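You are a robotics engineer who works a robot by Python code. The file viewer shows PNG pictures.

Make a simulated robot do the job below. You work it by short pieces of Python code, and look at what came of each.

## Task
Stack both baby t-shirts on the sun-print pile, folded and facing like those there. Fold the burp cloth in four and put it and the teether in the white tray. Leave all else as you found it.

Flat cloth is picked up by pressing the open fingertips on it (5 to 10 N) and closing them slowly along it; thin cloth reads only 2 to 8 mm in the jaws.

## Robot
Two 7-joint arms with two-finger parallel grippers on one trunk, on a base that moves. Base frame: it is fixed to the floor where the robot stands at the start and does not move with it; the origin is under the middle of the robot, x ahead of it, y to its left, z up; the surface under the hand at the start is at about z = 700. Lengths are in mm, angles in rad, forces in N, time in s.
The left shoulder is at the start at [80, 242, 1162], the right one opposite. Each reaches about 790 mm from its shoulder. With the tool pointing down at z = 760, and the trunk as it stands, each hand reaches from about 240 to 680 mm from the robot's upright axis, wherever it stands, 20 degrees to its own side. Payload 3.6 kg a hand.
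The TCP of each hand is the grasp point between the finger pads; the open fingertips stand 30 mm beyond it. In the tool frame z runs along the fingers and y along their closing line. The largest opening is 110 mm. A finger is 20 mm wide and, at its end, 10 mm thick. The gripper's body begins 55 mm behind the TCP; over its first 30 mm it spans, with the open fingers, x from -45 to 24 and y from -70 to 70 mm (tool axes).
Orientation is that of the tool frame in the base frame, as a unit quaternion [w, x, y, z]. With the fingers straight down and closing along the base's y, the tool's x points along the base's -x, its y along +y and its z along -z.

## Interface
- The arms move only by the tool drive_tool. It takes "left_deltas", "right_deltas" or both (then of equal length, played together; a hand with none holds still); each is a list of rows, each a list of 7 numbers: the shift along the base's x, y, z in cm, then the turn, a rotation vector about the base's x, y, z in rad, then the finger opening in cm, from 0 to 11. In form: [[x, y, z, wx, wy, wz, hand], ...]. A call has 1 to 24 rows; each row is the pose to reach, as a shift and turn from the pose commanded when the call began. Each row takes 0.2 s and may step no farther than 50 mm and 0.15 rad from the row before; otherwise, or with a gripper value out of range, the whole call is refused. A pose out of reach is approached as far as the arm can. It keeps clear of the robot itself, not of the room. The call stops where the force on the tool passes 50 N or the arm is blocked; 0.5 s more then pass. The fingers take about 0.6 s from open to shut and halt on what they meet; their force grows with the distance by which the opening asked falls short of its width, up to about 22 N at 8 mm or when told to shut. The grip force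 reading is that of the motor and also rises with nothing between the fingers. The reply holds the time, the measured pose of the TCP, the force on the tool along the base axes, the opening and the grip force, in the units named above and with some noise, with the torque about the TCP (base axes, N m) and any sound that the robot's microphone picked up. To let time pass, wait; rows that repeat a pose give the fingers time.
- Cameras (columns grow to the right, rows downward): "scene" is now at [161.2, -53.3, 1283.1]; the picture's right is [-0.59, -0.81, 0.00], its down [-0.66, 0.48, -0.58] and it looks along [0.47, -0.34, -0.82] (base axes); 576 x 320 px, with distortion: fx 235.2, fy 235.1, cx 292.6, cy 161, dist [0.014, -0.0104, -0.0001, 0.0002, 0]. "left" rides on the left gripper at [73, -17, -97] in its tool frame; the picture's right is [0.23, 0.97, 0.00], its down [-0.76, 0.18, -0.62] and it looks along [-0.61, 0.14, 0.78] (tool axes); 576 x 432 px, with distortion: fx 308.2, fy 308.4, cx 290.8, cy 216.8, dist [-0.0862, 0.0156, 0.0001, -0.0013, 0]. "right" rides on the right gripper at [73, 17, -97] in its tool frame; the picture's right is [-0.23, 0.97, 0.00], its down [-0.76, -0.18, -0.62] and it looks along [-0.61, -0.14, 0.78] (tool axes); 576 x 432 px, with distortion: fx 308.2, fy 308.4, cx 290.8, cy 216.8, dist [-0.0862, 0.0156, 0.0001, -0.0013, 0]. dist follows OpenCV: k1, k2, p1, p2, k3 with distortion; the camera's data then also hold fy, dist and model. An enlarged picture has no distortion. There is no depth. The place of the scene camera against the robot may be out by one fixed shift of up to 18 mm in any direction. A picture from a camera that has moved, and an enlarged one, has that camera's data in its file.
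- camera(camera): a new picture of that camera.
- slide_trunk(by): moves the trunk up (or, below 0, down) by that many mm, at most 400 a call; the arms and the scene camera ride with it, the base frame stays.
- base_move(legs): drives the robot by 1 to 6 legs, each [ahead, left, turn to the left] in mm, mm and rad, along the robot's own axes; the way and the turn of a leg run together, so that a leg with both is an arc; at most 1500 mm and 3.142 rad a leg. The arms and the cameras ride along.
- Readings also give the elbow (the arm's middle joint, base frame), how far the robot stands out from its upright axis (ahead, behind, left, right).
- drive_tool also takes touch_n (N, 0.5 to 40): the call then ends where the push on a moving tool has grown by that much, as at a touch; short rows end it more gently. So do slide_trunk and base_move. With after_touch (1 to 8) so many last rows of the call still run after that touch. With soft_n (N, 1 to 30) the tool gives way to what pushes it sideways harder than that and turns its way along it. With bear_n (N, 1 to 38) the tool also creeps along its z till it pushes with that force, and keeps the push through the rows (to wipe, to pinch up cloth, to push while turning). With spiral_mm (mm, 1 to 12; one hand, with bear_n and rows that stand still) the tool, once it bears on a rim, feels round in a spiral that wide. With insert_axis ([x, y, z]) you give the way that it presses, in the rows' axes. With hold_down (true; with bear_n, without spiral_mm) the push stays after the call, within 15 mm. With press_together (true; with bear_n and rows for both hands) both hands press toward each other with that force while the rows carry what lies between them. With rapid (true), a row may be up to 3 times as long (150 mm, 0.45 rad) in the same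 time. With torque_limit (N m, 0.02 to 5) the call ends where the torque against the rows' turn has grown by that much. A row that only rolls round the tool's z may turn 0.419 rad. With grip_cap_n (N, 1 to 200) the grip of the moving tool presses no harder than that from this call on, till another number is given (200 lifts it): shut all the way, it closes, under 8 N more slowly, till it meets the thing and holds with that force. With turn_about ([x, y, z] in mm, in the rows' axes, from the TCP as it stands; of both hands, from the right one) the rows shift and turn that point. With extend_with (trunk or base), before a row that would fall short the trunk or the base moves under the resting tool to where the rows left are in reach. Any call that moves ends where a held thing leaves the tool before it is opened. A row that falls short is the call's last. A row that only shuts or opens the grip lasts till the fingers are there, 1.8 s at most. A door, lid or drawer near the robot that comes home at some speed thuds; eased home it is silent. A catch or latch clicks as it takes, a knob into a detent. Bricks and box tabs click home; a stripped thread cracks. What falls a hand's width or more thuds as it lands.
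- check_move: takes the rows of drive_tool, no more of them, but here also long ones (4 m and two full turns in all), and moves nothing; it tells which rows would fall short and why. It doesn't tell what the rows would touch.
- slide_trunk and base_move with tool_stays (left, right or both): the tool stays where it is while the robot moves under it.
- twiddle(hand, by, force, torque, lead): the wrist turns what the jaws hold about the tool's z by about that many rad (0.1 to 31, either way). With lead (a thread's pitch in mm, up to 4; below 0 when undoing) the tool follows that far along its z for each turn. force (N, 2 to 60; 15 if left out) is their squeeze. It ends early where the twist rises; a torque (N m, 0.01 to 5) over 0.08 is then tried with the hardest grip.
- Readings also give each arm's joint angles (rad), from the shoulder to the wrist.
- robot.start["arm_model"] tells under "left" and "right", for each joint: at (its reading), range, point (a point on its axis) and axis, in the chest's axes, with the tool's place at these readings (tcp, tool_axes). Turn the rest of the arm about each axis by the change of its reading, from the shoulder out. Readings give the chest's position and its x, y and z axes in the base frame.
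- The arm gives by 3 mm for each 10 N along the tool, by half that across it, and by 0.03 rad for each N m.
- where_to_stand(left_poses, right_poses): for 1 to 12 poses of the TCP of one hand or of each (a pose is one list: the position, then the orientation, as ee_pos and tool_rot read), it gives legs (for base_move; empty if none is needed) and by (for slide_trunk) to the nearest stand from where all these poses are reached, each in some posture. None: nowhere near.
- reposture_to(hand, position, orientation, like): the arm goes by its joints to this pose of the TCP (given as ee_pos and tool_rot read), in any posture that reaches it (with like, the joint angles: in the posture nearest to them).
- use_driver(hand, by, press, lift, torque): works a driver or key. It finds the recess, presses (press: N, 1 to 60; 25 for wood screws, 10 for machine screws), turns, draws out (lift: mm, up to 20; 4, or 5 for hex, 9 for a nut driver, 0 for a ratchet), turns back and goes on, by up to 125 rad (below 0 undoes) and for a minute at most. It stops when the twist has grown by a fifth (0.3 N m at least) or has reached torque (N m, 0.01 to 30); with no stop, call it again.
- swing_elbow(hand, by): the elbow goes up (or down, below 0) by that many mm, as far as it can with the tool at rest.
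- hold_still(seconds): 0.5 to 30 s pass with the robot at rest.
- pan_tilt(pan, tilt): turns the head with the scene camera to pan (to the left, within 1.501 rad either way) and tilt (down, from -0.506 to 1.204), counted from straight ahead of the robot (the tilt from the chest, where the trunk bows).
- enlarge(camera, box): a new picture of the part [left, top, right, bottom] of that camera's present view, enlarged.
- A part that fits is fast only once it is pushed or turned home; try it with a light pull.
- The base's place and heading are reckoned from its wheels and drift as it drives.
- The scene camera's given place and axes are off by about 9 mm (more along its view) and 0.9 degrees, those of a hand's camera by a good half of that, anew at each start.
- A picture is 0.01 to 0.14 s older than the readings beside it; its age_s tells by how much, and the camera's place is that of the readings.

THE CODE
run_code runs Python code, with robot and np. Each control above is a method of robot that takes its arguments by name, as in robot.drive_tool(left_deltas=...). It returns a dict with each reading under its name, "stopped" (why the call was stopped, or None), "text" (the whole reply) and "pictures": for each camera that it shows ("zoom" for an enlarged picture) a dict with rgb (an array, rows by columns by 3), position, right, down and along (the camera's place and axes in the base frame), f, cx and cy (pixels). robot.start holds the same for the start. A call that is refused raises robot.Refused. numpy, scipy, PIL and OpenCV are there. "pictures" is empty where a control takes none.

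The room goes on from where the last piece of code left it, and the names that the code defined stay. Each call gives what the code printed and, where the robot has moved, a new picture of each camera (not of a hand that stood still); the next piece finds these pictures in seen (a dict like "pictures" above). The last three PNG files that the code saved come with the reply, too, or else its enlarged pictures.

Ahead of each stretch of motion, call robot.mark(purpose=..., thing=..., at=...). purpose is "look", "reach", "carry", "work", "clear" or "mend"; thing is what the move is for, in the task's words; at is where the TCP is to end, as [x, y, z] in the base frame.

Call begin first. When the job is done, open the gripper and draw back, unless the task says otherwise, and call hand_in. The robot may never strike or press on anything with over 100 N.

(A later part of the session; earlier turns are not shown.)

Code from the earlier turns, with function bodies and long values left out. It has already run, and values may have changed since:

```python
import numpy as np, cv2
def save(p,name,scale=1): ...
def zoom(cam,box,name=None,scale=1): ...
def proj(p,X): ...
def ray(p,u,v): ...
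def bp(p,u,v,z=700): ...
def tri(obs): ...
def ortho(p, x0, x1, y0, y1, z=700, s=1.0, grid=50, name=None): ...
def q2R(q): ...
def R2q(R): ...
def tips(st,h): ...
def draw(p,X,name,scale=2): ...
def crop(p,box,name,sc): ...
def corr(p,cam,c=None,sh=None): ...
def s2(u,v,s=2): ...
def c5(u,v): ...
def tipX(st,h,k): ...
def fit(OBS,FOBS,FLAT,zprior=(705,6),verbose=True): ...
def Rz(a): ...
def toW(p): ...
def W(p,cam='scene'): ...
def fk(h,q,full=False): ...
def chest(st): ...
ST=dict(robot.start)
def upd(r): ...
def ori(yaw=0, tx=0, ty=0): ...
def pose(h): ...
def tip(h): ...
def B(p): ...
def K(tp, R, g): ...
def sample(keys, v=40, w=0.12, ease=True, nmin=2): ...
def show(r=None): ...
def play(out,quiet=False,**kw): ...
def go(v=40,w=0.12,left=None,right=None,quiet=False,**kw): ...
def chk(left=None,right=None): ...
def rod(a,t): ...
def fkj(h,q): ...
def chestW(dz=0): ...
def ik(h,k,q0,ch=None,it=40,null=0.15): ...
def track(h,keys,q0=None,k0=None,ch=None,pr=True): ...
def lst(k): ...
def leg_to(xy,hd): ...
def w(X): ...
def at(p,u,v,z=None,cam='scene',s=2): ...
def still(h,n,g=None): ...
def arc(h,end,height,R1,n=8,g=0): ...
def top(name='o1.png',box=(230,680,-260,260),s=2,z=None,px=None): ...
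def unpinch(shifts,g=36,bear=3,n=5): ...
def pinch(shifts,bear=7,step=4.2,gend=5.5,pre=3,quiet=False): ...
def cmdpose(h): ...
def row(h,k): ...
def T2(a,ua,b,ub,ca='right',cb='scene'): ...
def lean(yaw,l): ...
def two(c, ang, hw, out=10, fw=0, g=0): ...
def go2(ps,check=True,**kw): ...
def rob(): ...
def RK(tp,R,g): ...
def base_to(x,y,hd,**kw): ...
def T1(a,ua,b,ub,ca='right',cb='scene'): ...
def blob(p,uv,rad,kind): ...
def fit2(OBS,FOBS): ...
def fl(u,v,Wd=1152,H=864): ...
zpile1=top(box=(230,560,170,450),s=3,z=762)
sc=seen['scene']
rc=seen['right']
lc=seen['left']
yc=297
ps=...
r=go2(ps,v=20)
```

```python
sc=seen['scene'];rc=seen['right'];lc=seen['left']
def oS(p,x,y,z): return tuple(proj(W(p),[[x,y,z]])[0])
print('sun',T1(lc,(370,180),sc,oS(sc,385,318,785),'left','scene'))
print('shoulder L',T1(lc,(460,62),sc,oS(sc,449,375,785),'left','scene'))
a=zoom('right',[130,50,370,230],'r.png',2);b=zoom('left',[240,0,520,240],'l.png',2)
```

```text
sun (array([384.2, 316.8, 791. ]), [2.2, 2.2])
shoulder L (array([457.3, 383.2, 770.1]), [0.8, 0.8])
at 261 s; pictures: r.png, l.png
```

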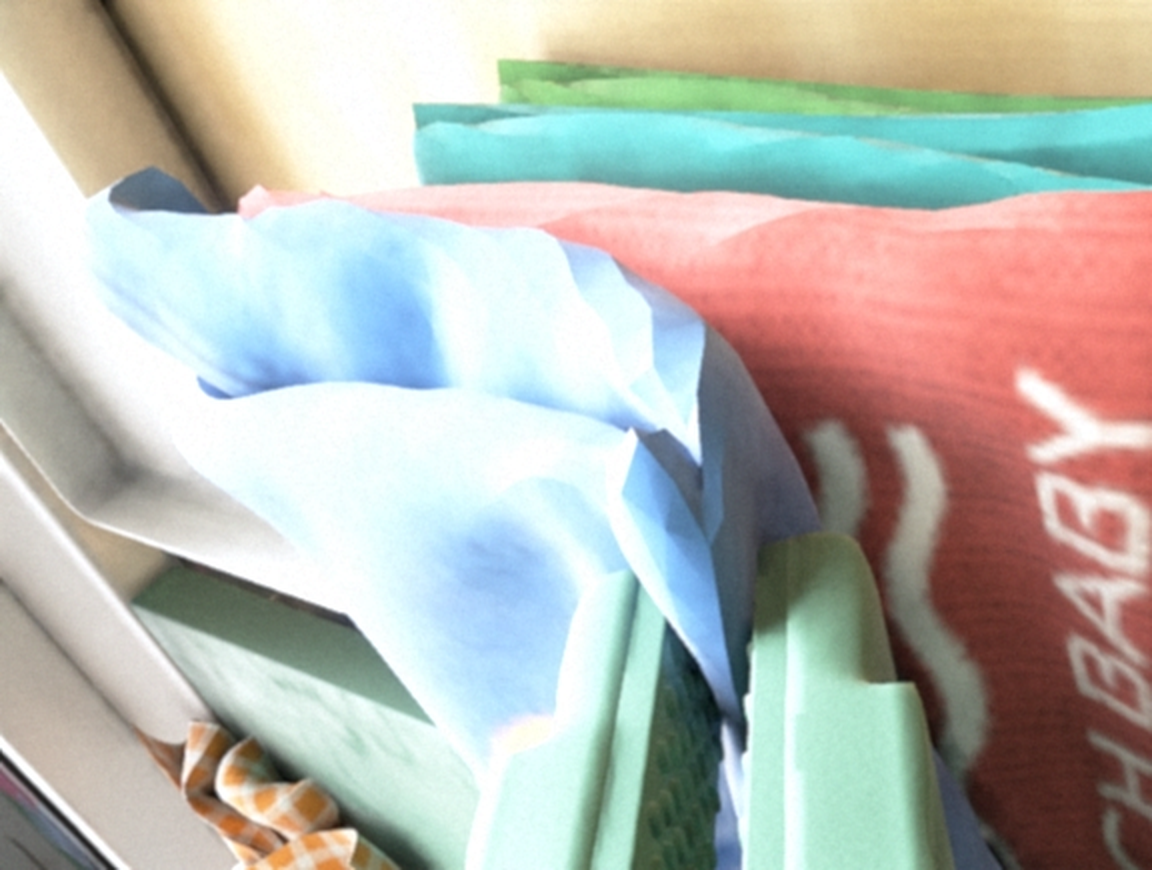

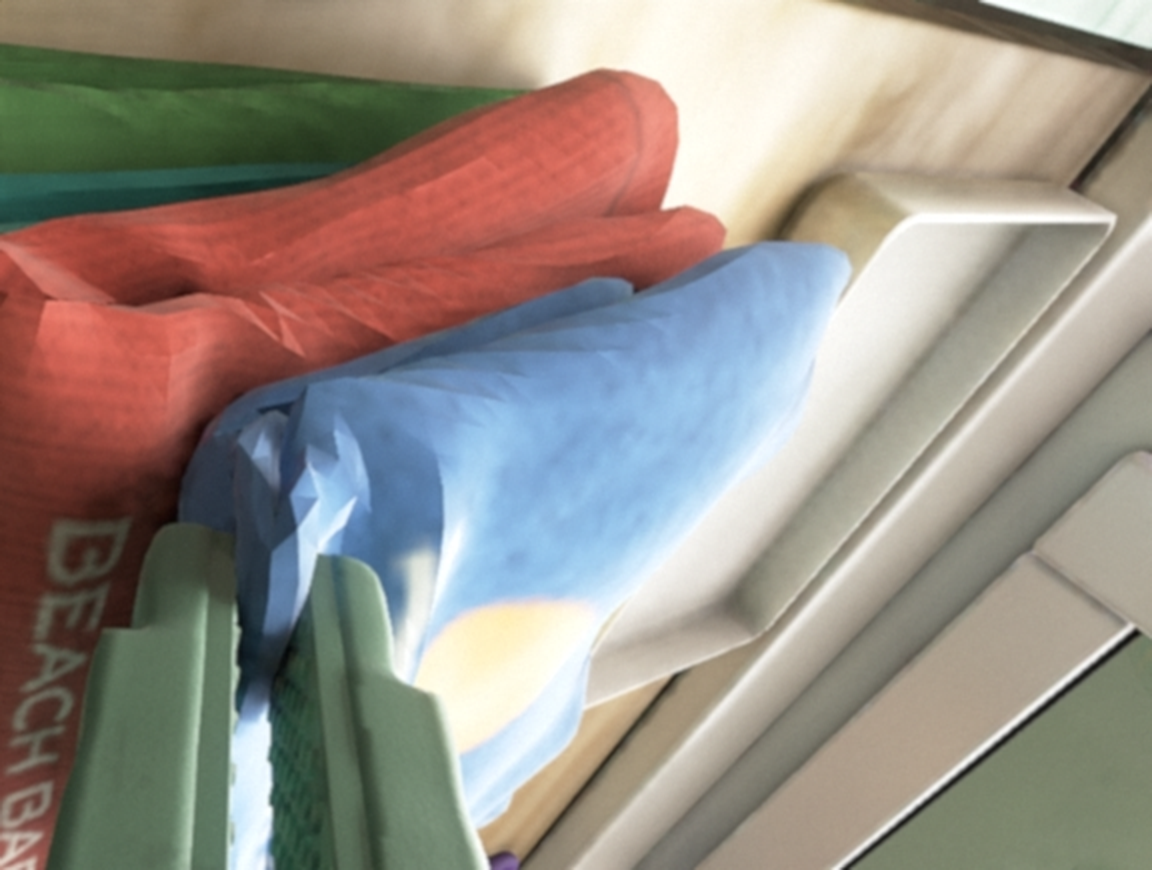

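```python
yc=294
ps=[two((303,yc,787),0,47,10,-38)]
ps2=[two((297,yc,788),0,47,10,-38,22),two((276,yc,790),0,47,10,-38,22),two((258,yc,800),0,48,10,-36,22),two((255,yc-10,850),0,62,10,-28,30)]
r=robot.check_move(left_deltas=[row('left',p[0]) for p in ps+ps2],right_deltas=[row('right',p[1]) for p in ps+ps2]);print(r['text'])
```

```text
right hand would fall short: row 5 (row 5: the arm would meet the robot's body; short by 34.0 mm and 0.087 rad; the last pose is in reach with the trunk moved by 50.0 mm; with extend_with the robot looks for a place from which the rows are in reach)
at 263 s; pictures: scene
```

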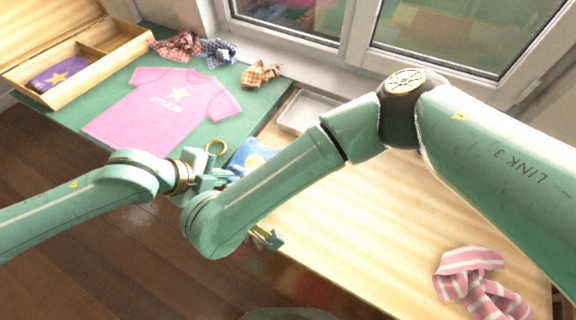

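```python
ps2=[two((297,yc,788),0,47,10,-38,22),two((277,yc,790),0,47,10,-37,22),two((260,yc,800),0,48,10,-33,22)]
last=(K((275,385,850),lean(-90,[-18,10]),30),K((290,190,850),lean(90,[-15,-10]),30))
ps2.append(last)
r=robot.check_move(left_deltas=[row('left',p[0]) for p in ps+ps2],right_deltas=[row('right',p[1]) for p in ps+ps2]);print(r['text'])
if 'every row' in r['text']:
    r=go2(ps,check=False,v=14,quiet=True)
    robot.mark(purpose='clear',thing='blue baby t-shirt',at=list(B(last[0][0])))
    r=go2(ps2,check=False,v=18)
    zz=top(box=(230,560,170,450),s=3,z=785)
```

```text
every row is in reach
left tip [275.3 384.7 850.6] z [ 0.31 -0.17 -0.94] gap 29.2 grip 0.1 F [-0.2 -0.1  0.1] q [ 0.92  1.01 -0.98  2.17  1.63 -1.57 -0.63]
right tip [290.4 189.9 849.6] z [ 0.26  0.17 -0.95] gap 30.8 grip 0.3 F [ 0.1 -0.1  0.3] q [ 1.5   0.13 -1.75  2.12  1.63 -2.01  1.64]
t 268.9 stopped None
["left joints allow a turn about the tool's z of: [2.269, -3.491]", "right joints allow a turn about the tool's z of: [1.222, -4.712]"]
at 269 s; pictures: scene, right, left, o1.png
```

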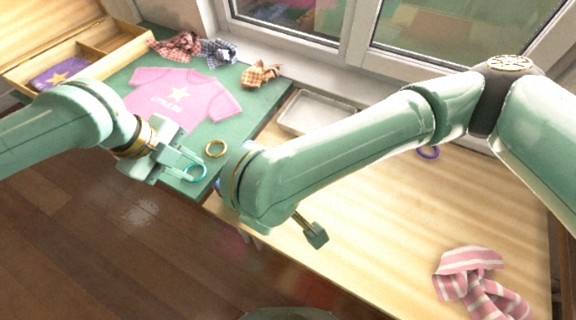

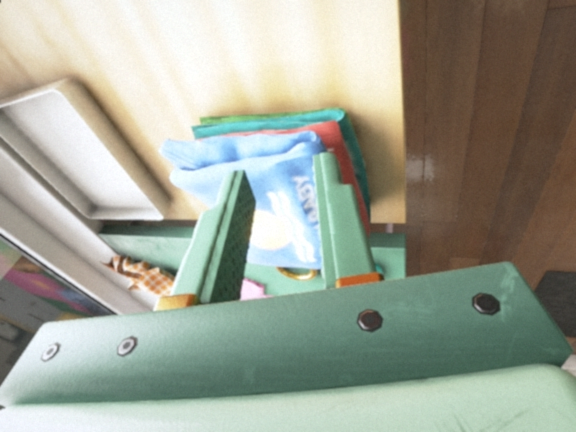

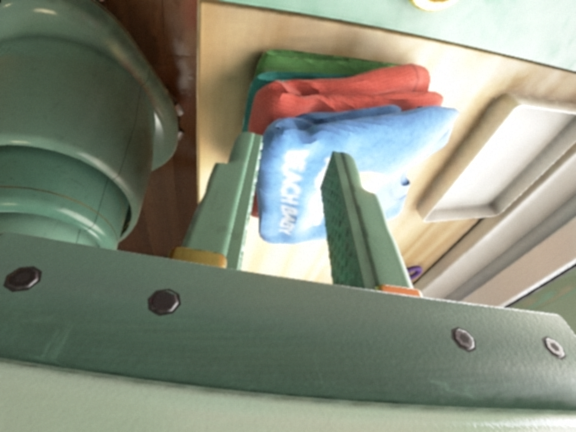

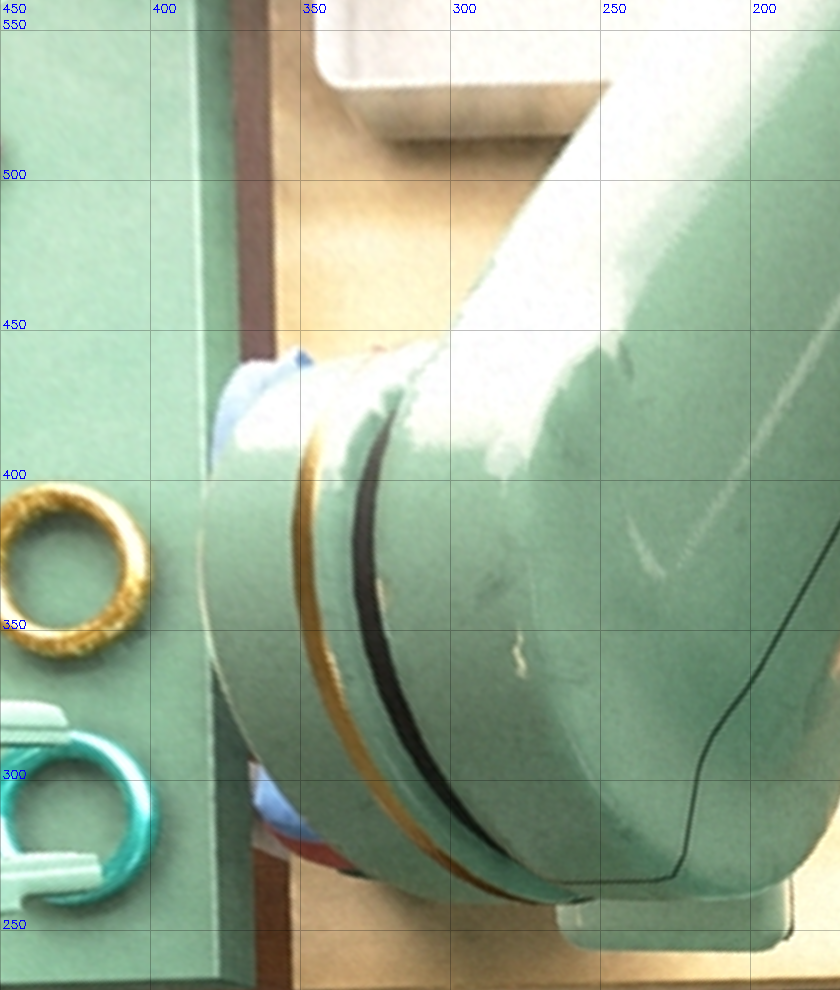

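```python
a=zoom('right',[140,90,400,285],'r.png',1.6);b=zoom('left',[220,40,490,250],'l.png',1.6)
zb1=zoom('scene',[410,230,560,320],'s.png',2)
```

```text
at 269 s; pictures: r.png, l.png, s.png
```

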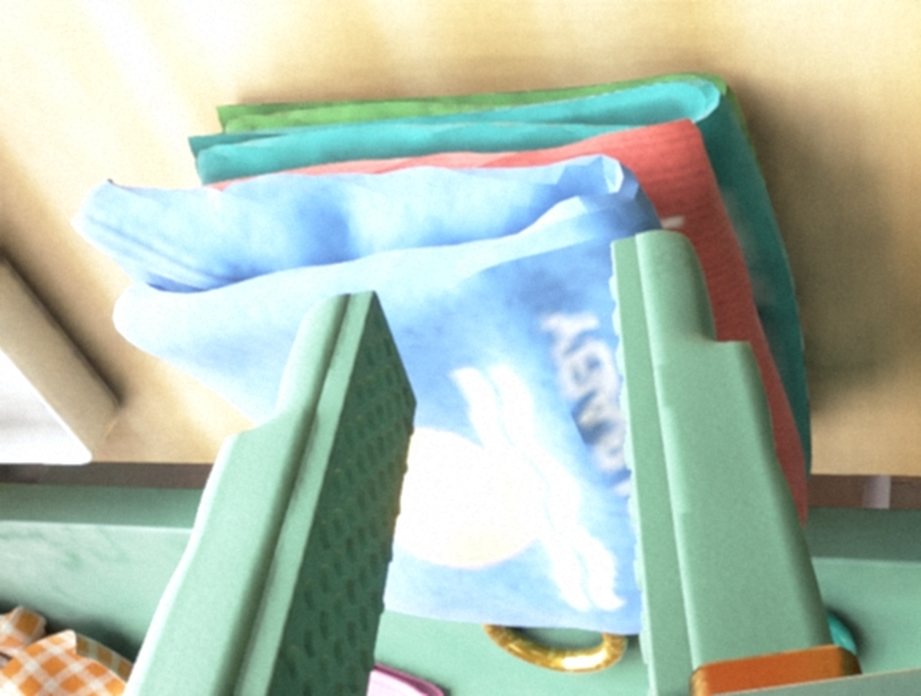

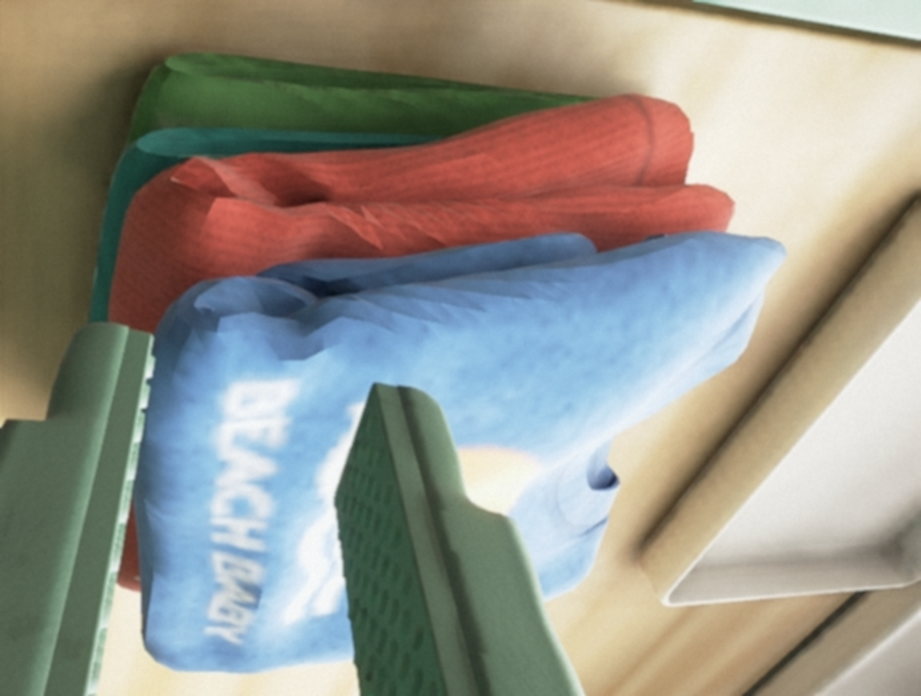

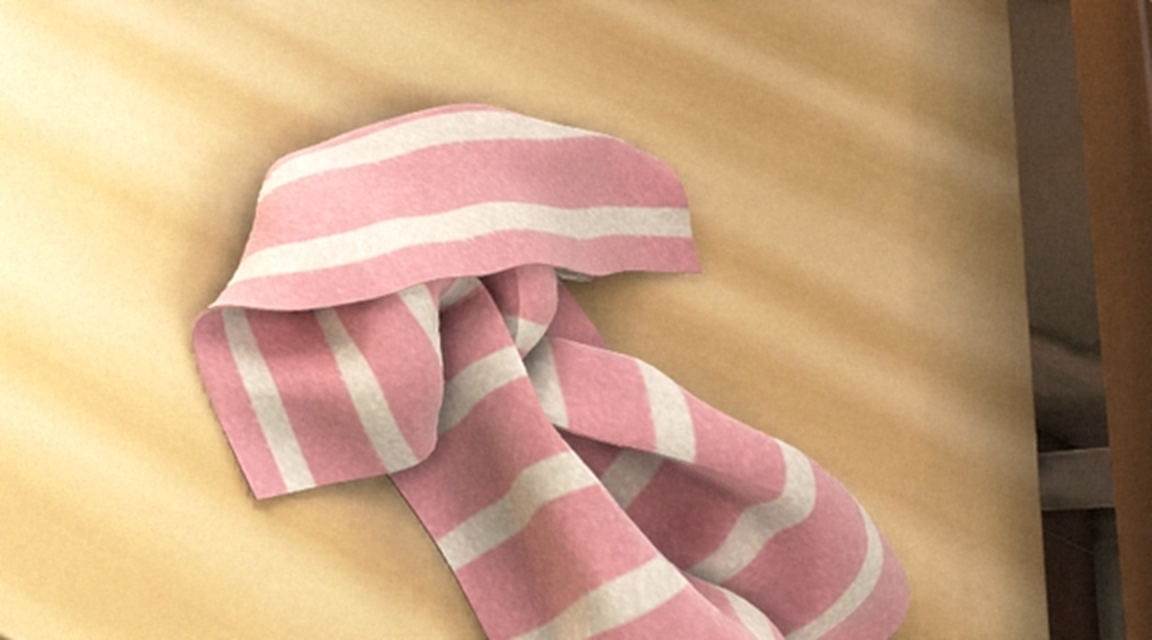

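```python
robot.mark(purpose='reach',thing='burp cloth',at=list(B([346,20,880])))
r=base_to(0,-5,0)
zz=top(box=(230,560,-420,-100),s=3,z=708,name='o2.png')
zb2=zz;save(zz,'s.png',2)
```

```text
[-0.75 -1.84 -0.52]
left tip [430.  195.7 850.5] z [ 0.18 -0.3  -0.94] gap 29.2 grip 0.1 F [-0.1  0.1  0.2] q [ 0.92  1.01 -0.98  2.17  1.63 -1.57 -0.62]
right tip [346.8  18.8 849.3] z [ 0.31  0.02 -0.95] gap 30.8 grip 0.1 F [ 0.3 -0.1  0.4] q [ 1.5   0.13 -1.76  2.12  1.63 -2.01  1.64]
t 270.9 stopped None
(array([-2.894, -4.666,  0.   ]), np.float64(0.14968854019591626))
at 271 s; pictures: scene, right, left, o2.png, s.png
```

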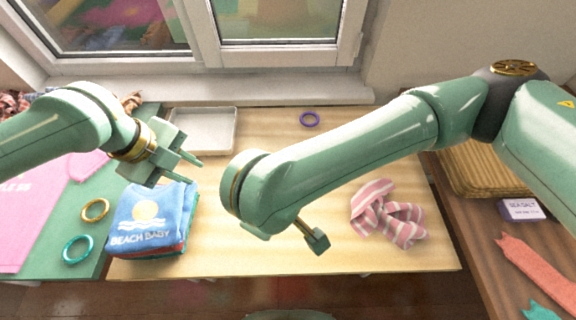

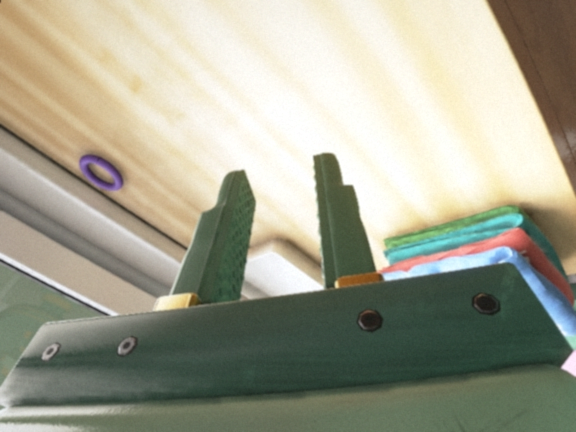

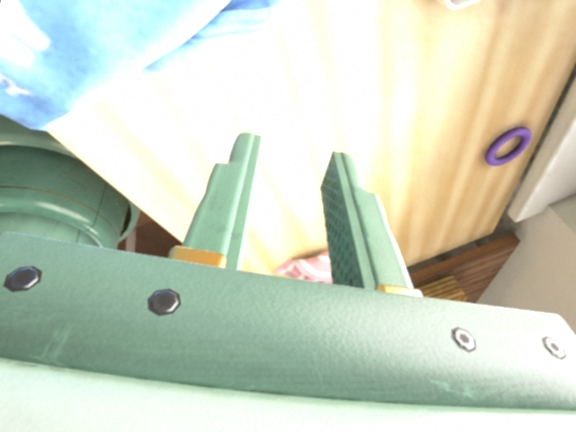

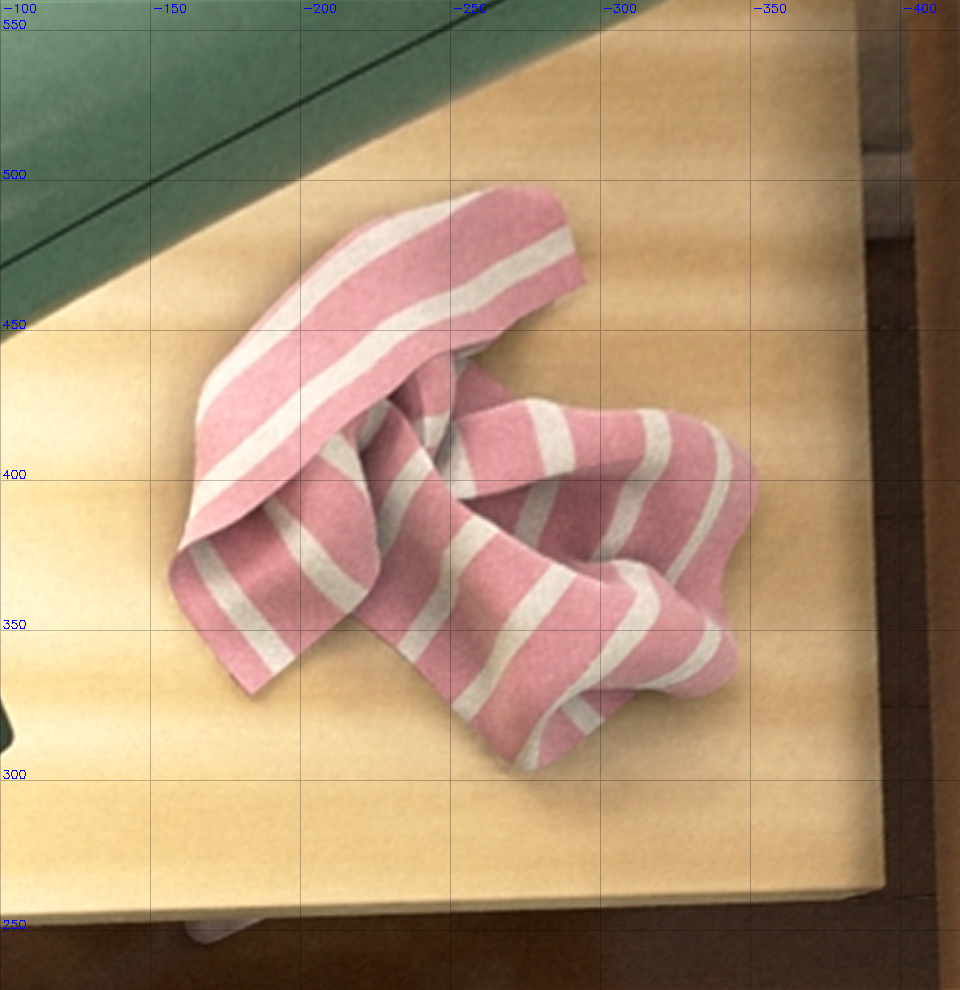

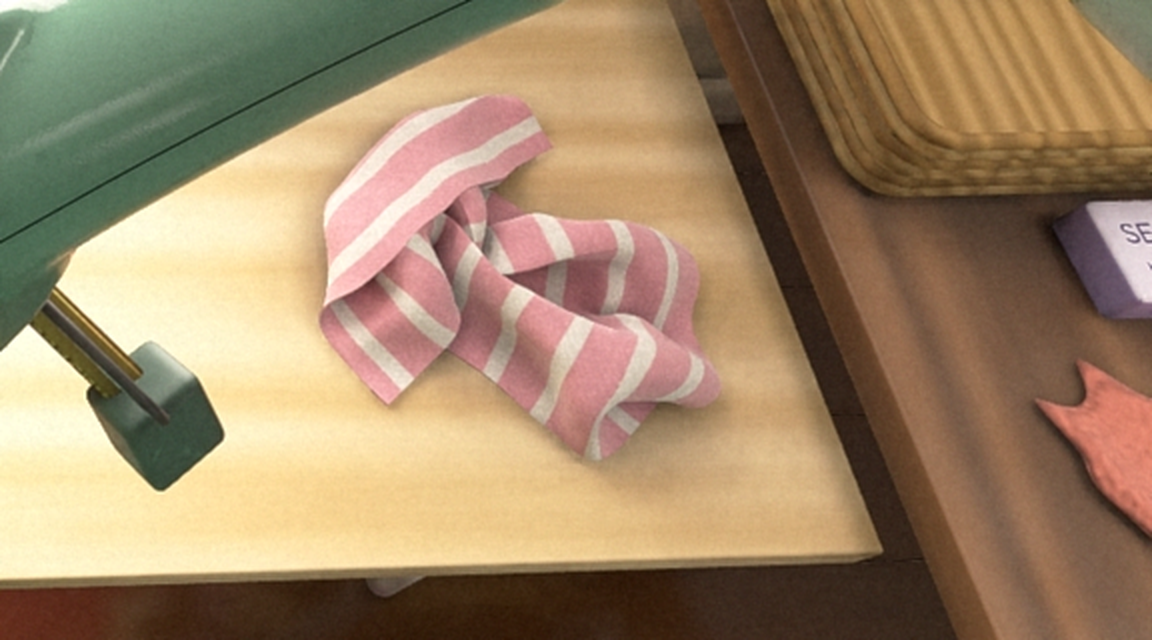

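```python
zz=top(box=(230,560,170,450),s=3,z=785)
print('A',T2(zb1,(257,499),zb2,(390,406),'scene','scene'))
print('B',T2(zb1,(701,273),zb2,(552,147),'scene','scene'))
print('foldpt',T2(zb1,(208,308),zb2,(325,305),'scene','scene'))
print('stripeB',T2(zb1,(690,210),zb2,(535,116),'scene','scene'))
print('stripeA',T2(zb1,(312,487),zb2,(417,377),'scene','scene'))
print('lobe',T2(zb1,(572,452),zb2,(518,287),'scene','scene'))
for nme,uv in (('A',(390,406)),('B',(552,147))): print(nme,at(zb2,*uv,z=702),at(zb2,*uv,z=710))
print(at(zb1,257,499,z=702),at(zb1,701,273,z=702))
```

```text
A (array([ 326.7, -183.4,  711.9]), [0.1, 0.1])
B (array([ 455.2, -285.6,  726.9]), [0.8, 0.8])
foldpt (array([ 374.2, -159.2,  712.9]), [1.2, 1.2])
stripeB (array([ 472.2, -279.6,  729.6]), [0.6, 0.6])
stripeA (array([ 343. , -202.6,  700.2]), [0.8, 0.8])
lobe (array([ 368.7, -238. ,  756.5]), [0.1, 0.1])
A [ 329.4 -186.4  702. ] [ 327.2 -184.   710. ]
B [ 468.8 -297.8  702. ] [ 464.7 -293.9  710. ]
[ 329.9 -187.9  702. ] [ 468.  -301.6  702. ]
at 271 s; pictures: o1.png
```

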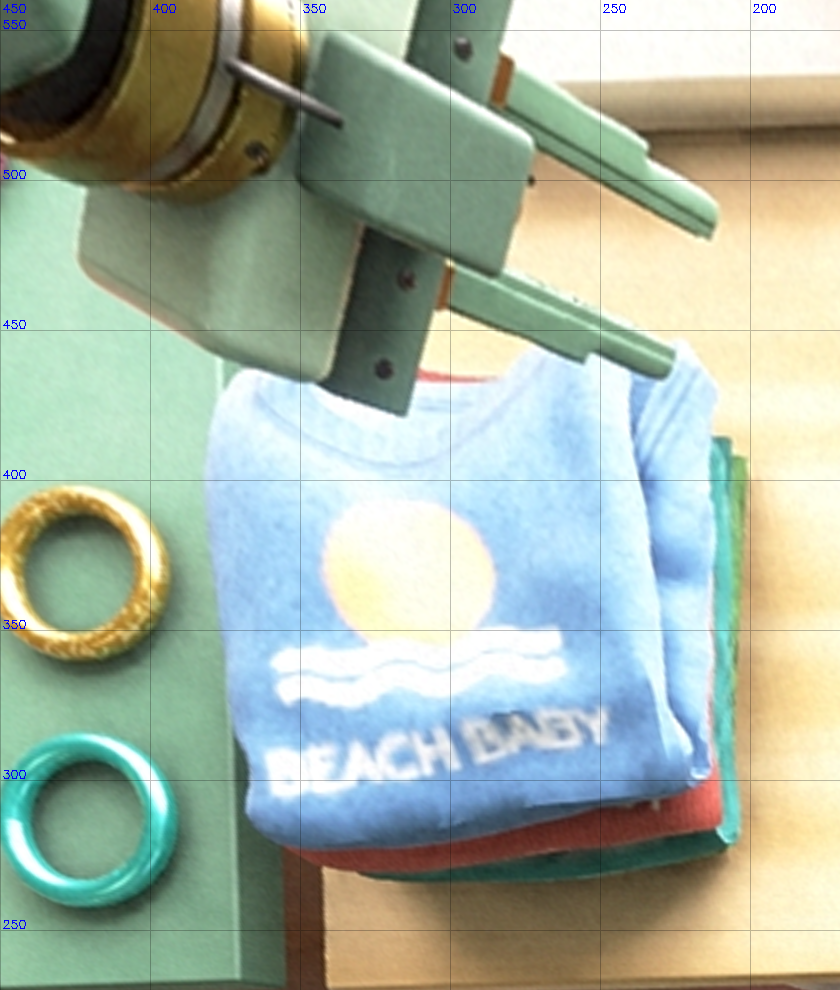

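```python
def az(a): a=np.radians(a);return np.array([np.cos(a),np.sin(a),0])
A0=np.array([329,-186,0.]);B0=np.array([466,-297,0.])
gA=A0+13*az(35)+20*az(-55);gB=B0+9*az(112)+17*az(22)
RA=ori(35);RB=lean(112,-7*az(112))
print(gA,gB)
Lk=[K((410,90,835),lean(-75,[-5,10]),30),K((372,-70,800),lean(-15,[0,4]),31),K(gA+[0,0,745],RA,31)]
Rk=[K((395,-110,840),lean(80,[-10,-5]),30),K((452,-235,805),lean(100,[0,-7]),28),K(gB+[0,0,760],RB,28)]
r=chk(Lk,Rk);track('left',Lk);track('right',Rk)
print(robot.start['arm_model']['left'])
```

```text
[ 351.121 -194.927    0.   ] [ 478.391 -282.287    0.   ]
every row is in reach
left [410.  90. 835.] err 0 [ 1.12  0.63 -1.26  2.09  1.66 -1.89  0.63] elb [ 300.  400. 1014.] wr [ 391.  128. 1051.]
left [372. -70. 800.] err 0 [ 1.24  0.08 -1.52  1.7   1.69 -1.91  1.94] elb [ 352.  234. 1014.] wr [ 372.  -55. 1019.]
left [ 351. -195.  745.] err 10 [ 1.13 -0.4  -1.59  1.04  1.54 -1.79  2.65] elb [ 303.   91. 1004.] wr [ 355. -191.  962.]
right [ 395. -110.  840.] err 0 [ 1.39  0.67 -1.59  2.22  1.58 -1.75  0.71] elb [ 325. -416. 1074.] wr [ 357. -129. 1056.]
right [ 452. -235.  805.] err 0 [ 1.3   0.94 -1.47  1.89  1.78 -1.57 -0.33] elb [ 269. -479. 1078.] wr [ 452. -262. 1023.]
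right [ 478. -282.  760.] err 0 [ 1.21  0.91 -1.43  1.63  1.79 -1.52 -0.8 ] elb [ 266. -474. 1060.] wr [ 488. -307.  978.]
{'at': [1.26152, 0.1768, -1.35647, 1.48964, 1.75755, -2.01167, 1.9134], 'range': [[-1.15192, 2.96706], [-0.40143, 2.56563], [-2.56563, 2.56563], [0.03491, 2.51327], [-2.86234, 2.86234], [-2.86234, 2.86234], [-3.00197, 3.00197]], 'point': [[19.4, 173.9, 0.2], [19.4, 241.9, 0.1], [107.2, 258.4, -27.9], [318.6, 268.7, -88.8], [373.3, 189.1, -86.3], [432.8, 4.1, -61.7], [442.2, 4.0, -115.8]], 'axis': [[0.0, -1.0, 0.0002], [0.304, 0.0001, 0.9527], [-0.9378, -0.1758, 0.2992], [-0.2614, -0.2095, -0.9422], [-0.3037, 0.9444, -0.1258], [-0.8895, 0.2905, 0.3527], [-0.1709, 0.0023, 0.9853]], 'slides': [False, False, False, False, False, False, False], 'tcp': [465.3, 3.7, -248.9], 'tool_axes': [[-0.9853, -0.0019, -0.1709], [-0.0015, 1.0, -0.0026], [0.1709, -0.0023, -0.9853]]}
at 271 s; pictures: scene
```

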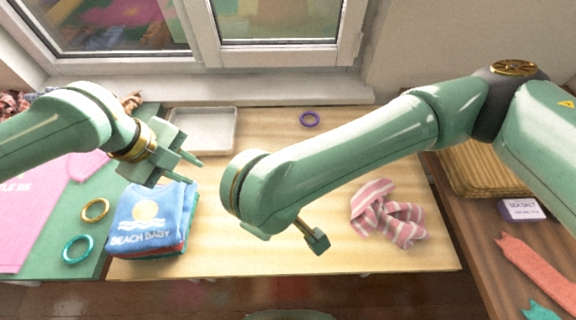

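```python
robot.mark(purpose='reach',thing='burp cloth',at=list(B(gA+[0,0,738])))
r=base_to(0,-68,0)
Lk=[K((405,35,830),lean(-70,[-5,8]),30),K((370,-95,795),lean(-12,[0,3]),31),K(gA+[0,0,745],RA,31)]
Rk=[K((400,-145,835),lean(80,[-10,-5]),30),K((455,-245,800),lean(100,[0,-7]),28),K(gB+[0,0,760],RB,28)]
r=chk(Lk,Rk)
if 'every row' in r['text']:
    r=go(v=42,w=0.135,left=Lk,right=Rk)
    pl=robot.camera(camera='left')['pictures']['left'];pr_=robot.camera(camera='right')['pictures']['right']
    ortho(W(pl,'left'),280,440,-280,-120,z=702,s=5,name='o2.png')
    ortho(W(pr_,'right'),400,560,-370,-210,z=702,s=5,name='o3.png')
```

```text
[  2.81 -63.34  -0.  ]
left tip [433.2 130.8 850.6] z [ 0.18 -0.3  -0.94] gap 29.2 grip 0.0 F [-0.3 -0.2  0.3] q [ 0.92  1.01 -0.98  2.17  1.63 -1.57 -0.63]
right tip [349.9 -46.  849.5] z [ 0.31  0.02 -0.95] gap 30.8 grip 0.1 F [0.6 0.  0.6] q [ 1.5   0.13 -1.76  2.12  1.63 -2.01  1.64]
t 272.2 stopped None
(array([ -3.376, -68.077,   0.   ]), np.float64(0.035096981169751525))
every row is in reach
left tip [ 351.  -194.6  744.8] z [-0. -0. -1.] gap 29.2 grip 0.0 F [-0.   0.1  0.1] q [ 1.1  -0.17 -1.57  1.39  1.55 -1.9   2.78]
right tip [ 478.  -281.6  759.7] z [-0.04  0.11 -0.99] gap 27.8 grip 0.1 F [0.2 0.2 0.1] q [ 1.23  0.79 -1.46  1.67  1.75 -1.55 -0.62]
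t 277.1 stopped None
["left joints allow a turn about the tool's z of: [5.76, -0.175]", "right joints allow a turn about the tool's z of: [3.665, -2.269]"]
at 277 s; pictures: scene, right, left, o2.png, o3.png
```

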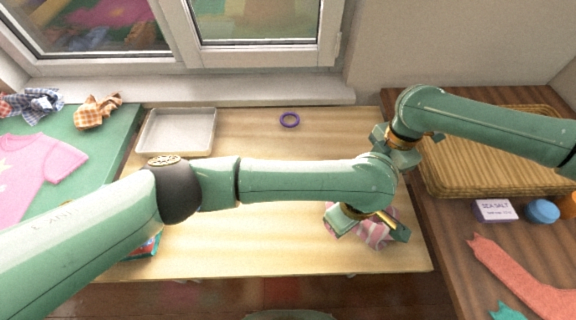

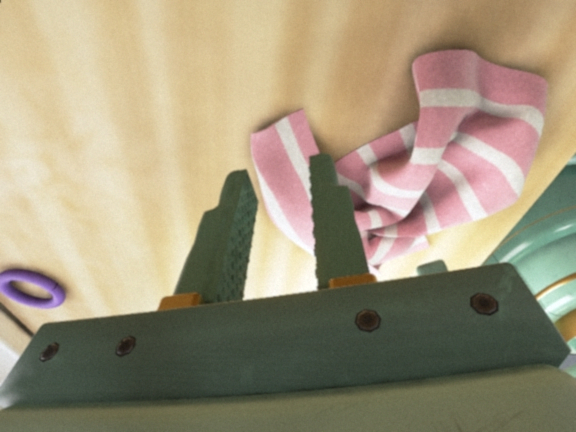

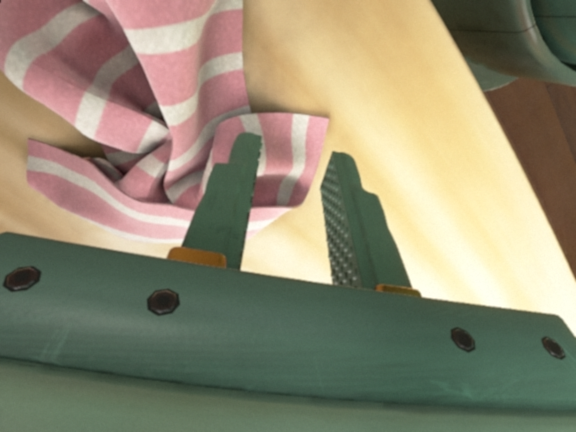

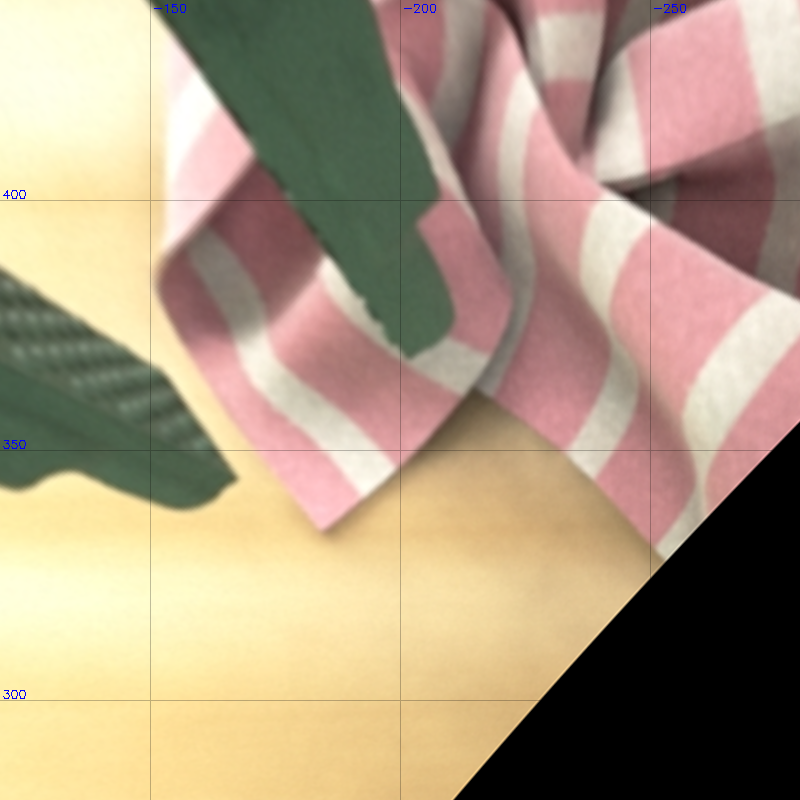

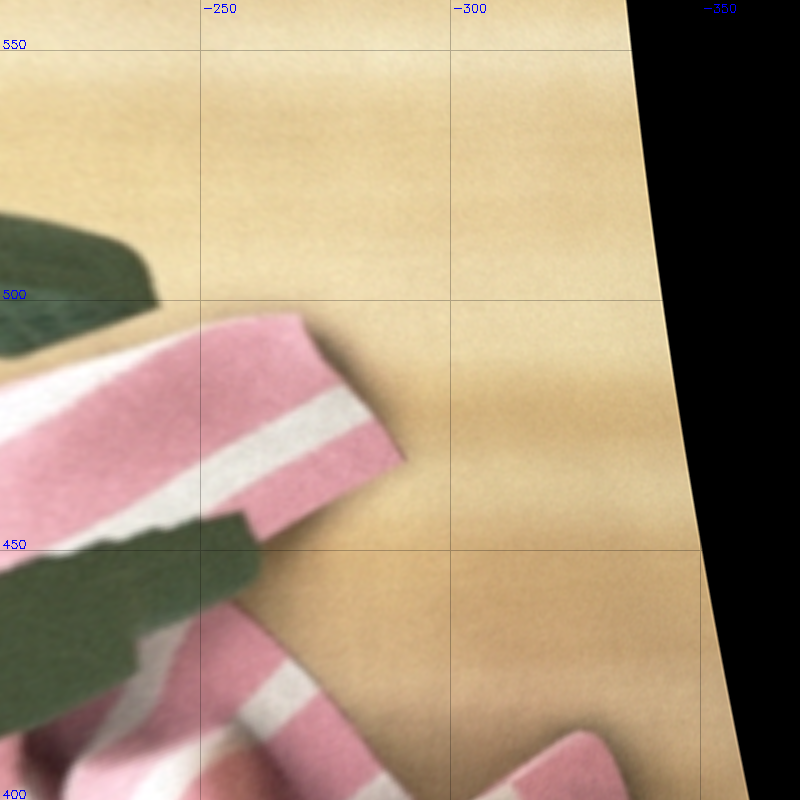

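```python
zr=zoom('right',[220,80,380,200],'r.png',1.6);zl=zoom('left',[10,110,170,230],'l.png',1.6)
print('B',T1(pr_,(303,109),pl,(28,140),'right','left'))
print('Bfold',T1(pr_,(251,133),pl,(27,183),'right','left'))
print('A',T1(pr_,(428,246),pl,(329,118),'right','left'))
print('B-scene',T1(pr_,(303,109),zb2,s2(552,147),'right','scene'), T1(pl,(28,140),zb2,s2(552,147),'left','scene'))
print('A-scene',T1(pl,(329,118),zb2,s2(390,406),'left','scene'))
```

```text
B (array([ 467.7, -293.4,  706.6]), [0.8, 0.8])
Bfold (array([ 494.6, -279.9,  713.1]), [3.3, 3.3])
A (array([ 334.1, -183.5,  703.5]), [1.3, 1.3])
B-scene (array([ 467.1, -294.2,  707.9]), [1.5, 1.5]) (array([ 464.7, -293.6,  709.3]), [0.5, 0.5])
A-scene (array([ 331. , -185.5,  704.3]), [2.2, 2.2])
at 277 s; pictures: r.png, l.png
```

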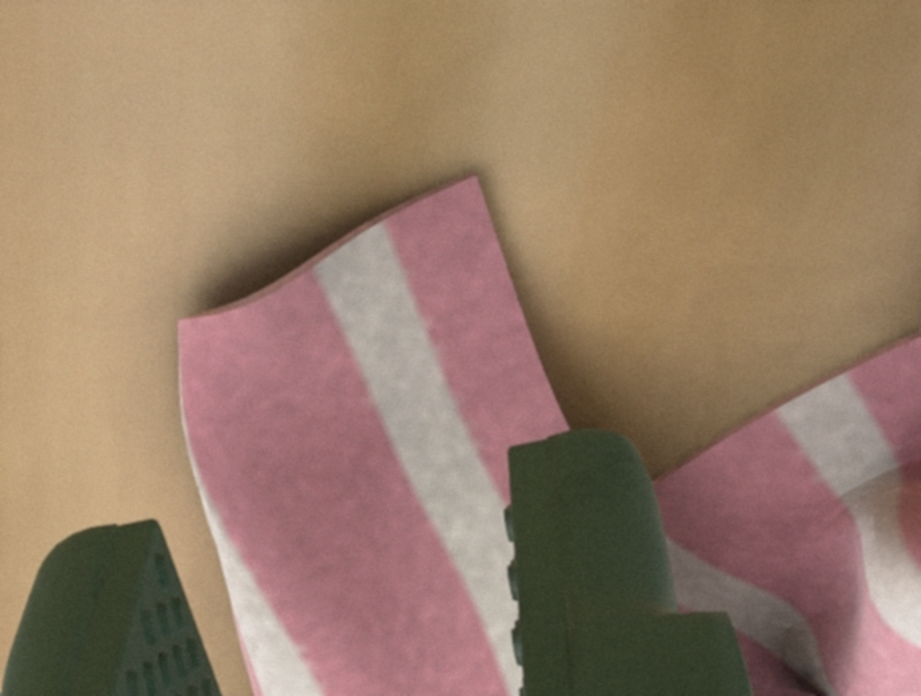

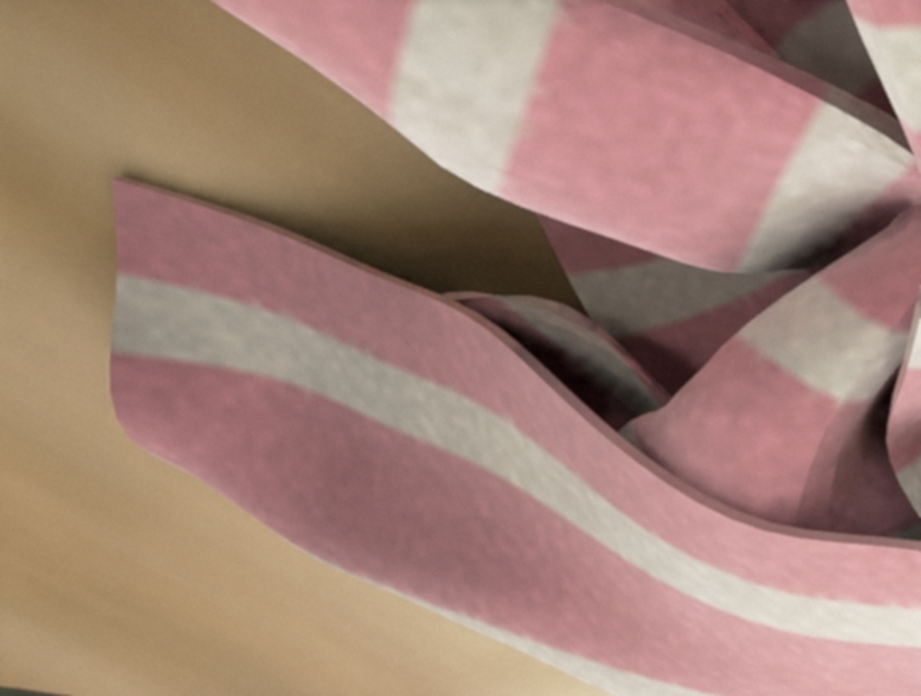

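```python
A0=np.array([333,-184.5,0.]);B0=np.array([468,-292,0.])
gA=A0+12*az(36)+17.5*az(-54);gB=B0+13*az(119)+18.5*az(29)
RA=lean(36,-1*az(-54));RB=lean(119,-3*az(119)-2.5*az(29))
Lk=[K(gA+[0,0,706],RA,29)];Rk=[K(gB+[0,0,707],RB,31)]
r=chk(Lk,Rk)
if 'every row' in r['text']:
    r=go(v=22,left=Lk,right=Rk)
    robot.mark(purpose='work',thing='burp cloth',at=list(B(gA+[0,0,731])))
    r=pinch({'left':list(az(-54)),'right':list(az(29))},step=3.4,gend=5)
    a=zoom('right',[170,30,400,260],'r.png',1);b=zoom('left',[180,20,420,260],'l.png',1)
```

```text
every row is in reach
left tip [ 353.2 -191.8  706. ] z [ 0.01 -0.02 -1.  ] gap 29.2 grip 0.0 F [0.  0.  0.4] q [ 1.03 -0.16 -1.59  1.31  1.42 -1.79  2.7 ]
right tip [ 478.1 -272.   707.6] z [ 0.01  0.07 -1.  ] gap 30.8 grip 0.1 F [0.1 0.  0.5] q [ 1.14  0.72 -1.48  1.6   1.55 -1.45 -0.74]
t 278.4 stopped None
["left joints allow a turn about the tool's z of: [5.585, -0.349]", "right joints allow a turn about the tool's z of: [3.665, -2.269]"]
left tip [ 359.5 -201.7  702.1] z [ 0.02 -0.01 -1.  ] gap 0.0 grip 6.0 F [-1.5  1.3  6.8] q [ 1.03 -0.2  -1.58  1.24  1.4  -1.76  2.65]
right tip [ 489.4 -264.2  701.6] z [ 0.01  0.07 -1.  ] gap 1.8 grip 11.4 F [-1.5 -0.4  6. ] q [ 1.14  0.67 -1.48  1.53  1.55 -1.44 -0.76]
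t 281.0 stopped None
["left joints allow a turn about the tool's z of: [5.585, -0.349]", "right joints allow a turn about the tool's z of: [3.665, -2.094]"]
at 281 s; pictures: scene, right, left, r.png, l.png
```

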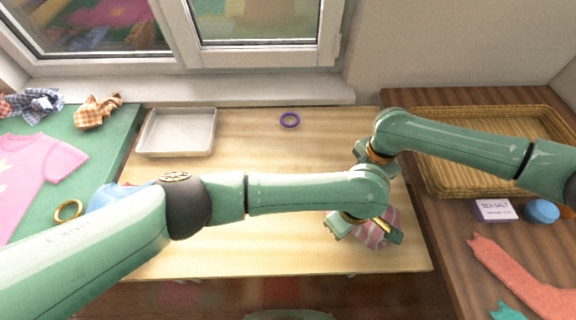

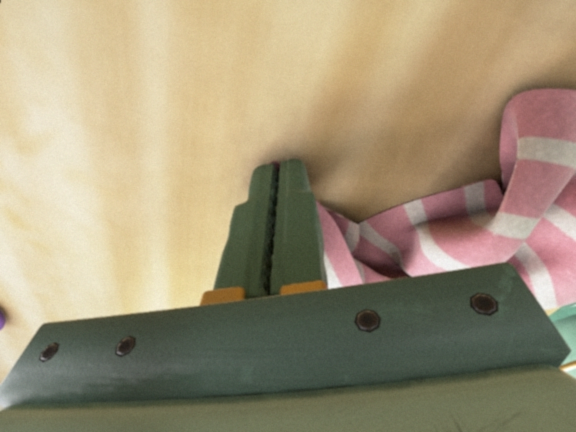

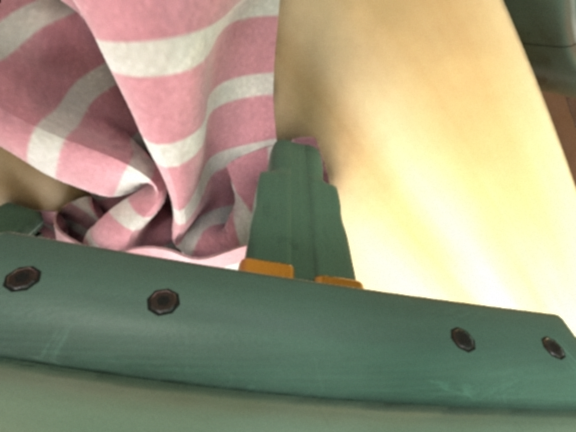

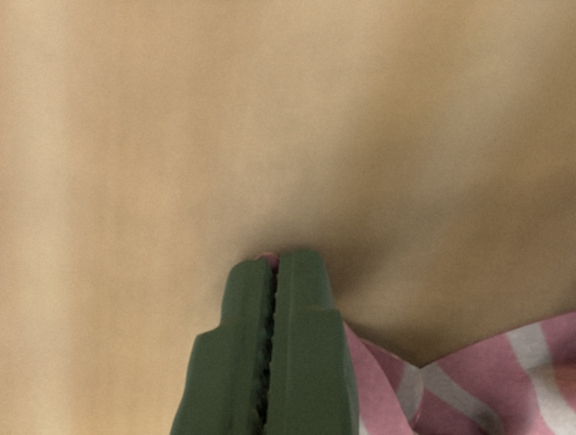

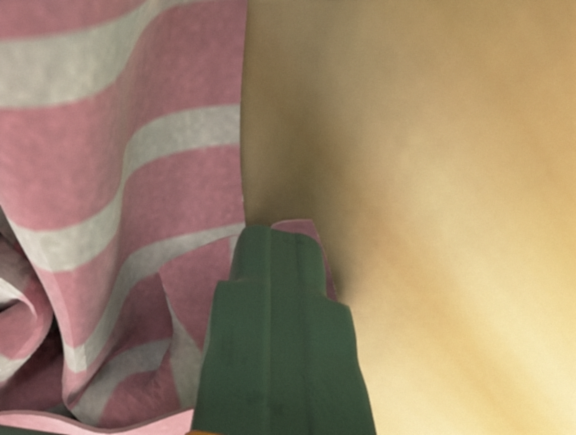

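```python
print({k:v for k,v in ST.items() if 'torque' in k})
robot.mark(purpose='mend',thing='burp cloth',at=list(B(gA+[0,0,731])))
r=unpinch({'left':list(-az(-54))},g=32,bear=4,n=4)
print({k:v for k,v in ST.items() if 'torque' in k})
b=zoom('left',[200,60,400,210],'l.png',1.6)
pl=robot.camera(camera='left')['pictures']['left']
ortho(W(pl,'left'),300,400,-240,-140,z=702,s=7,name='o2.png')
```

```text
{'left_ft_torque': [0.0, -0.01, 0.01], 'right_ft_torque': [-0.01, 0.06, 0.0]}
left tip [ 351.1 -189.1  702.1] z [ 0.01 -0.02 -1.  ] gap 31.6 grip 0.1 F [ 0.3 -0.9  3.2] q [ 1.03 -0.15 -1.59  1.33  1.4  -1.78  2.7 ]
right tip [ 489.6 -264.2  701.6] z [ 0.01  0.07 -1.  ] gap 1.8 grip 11.9 F [-1.2 -0.5  5.8] q [ 1.14  0.67 -1.48  1.53  1.55 -1.44 -0.76]
t 282.6 stopped None
["left joints allow a turn about the tool's z of: [5.585, -0.349]"]
{'left_ft_torque': [-0.03, -0.03, 0.0], 'right_ft_torque': [0.02, 0.09, 0.01]}
at 283 s; pictures: scene, left, l.png, o2.png
```

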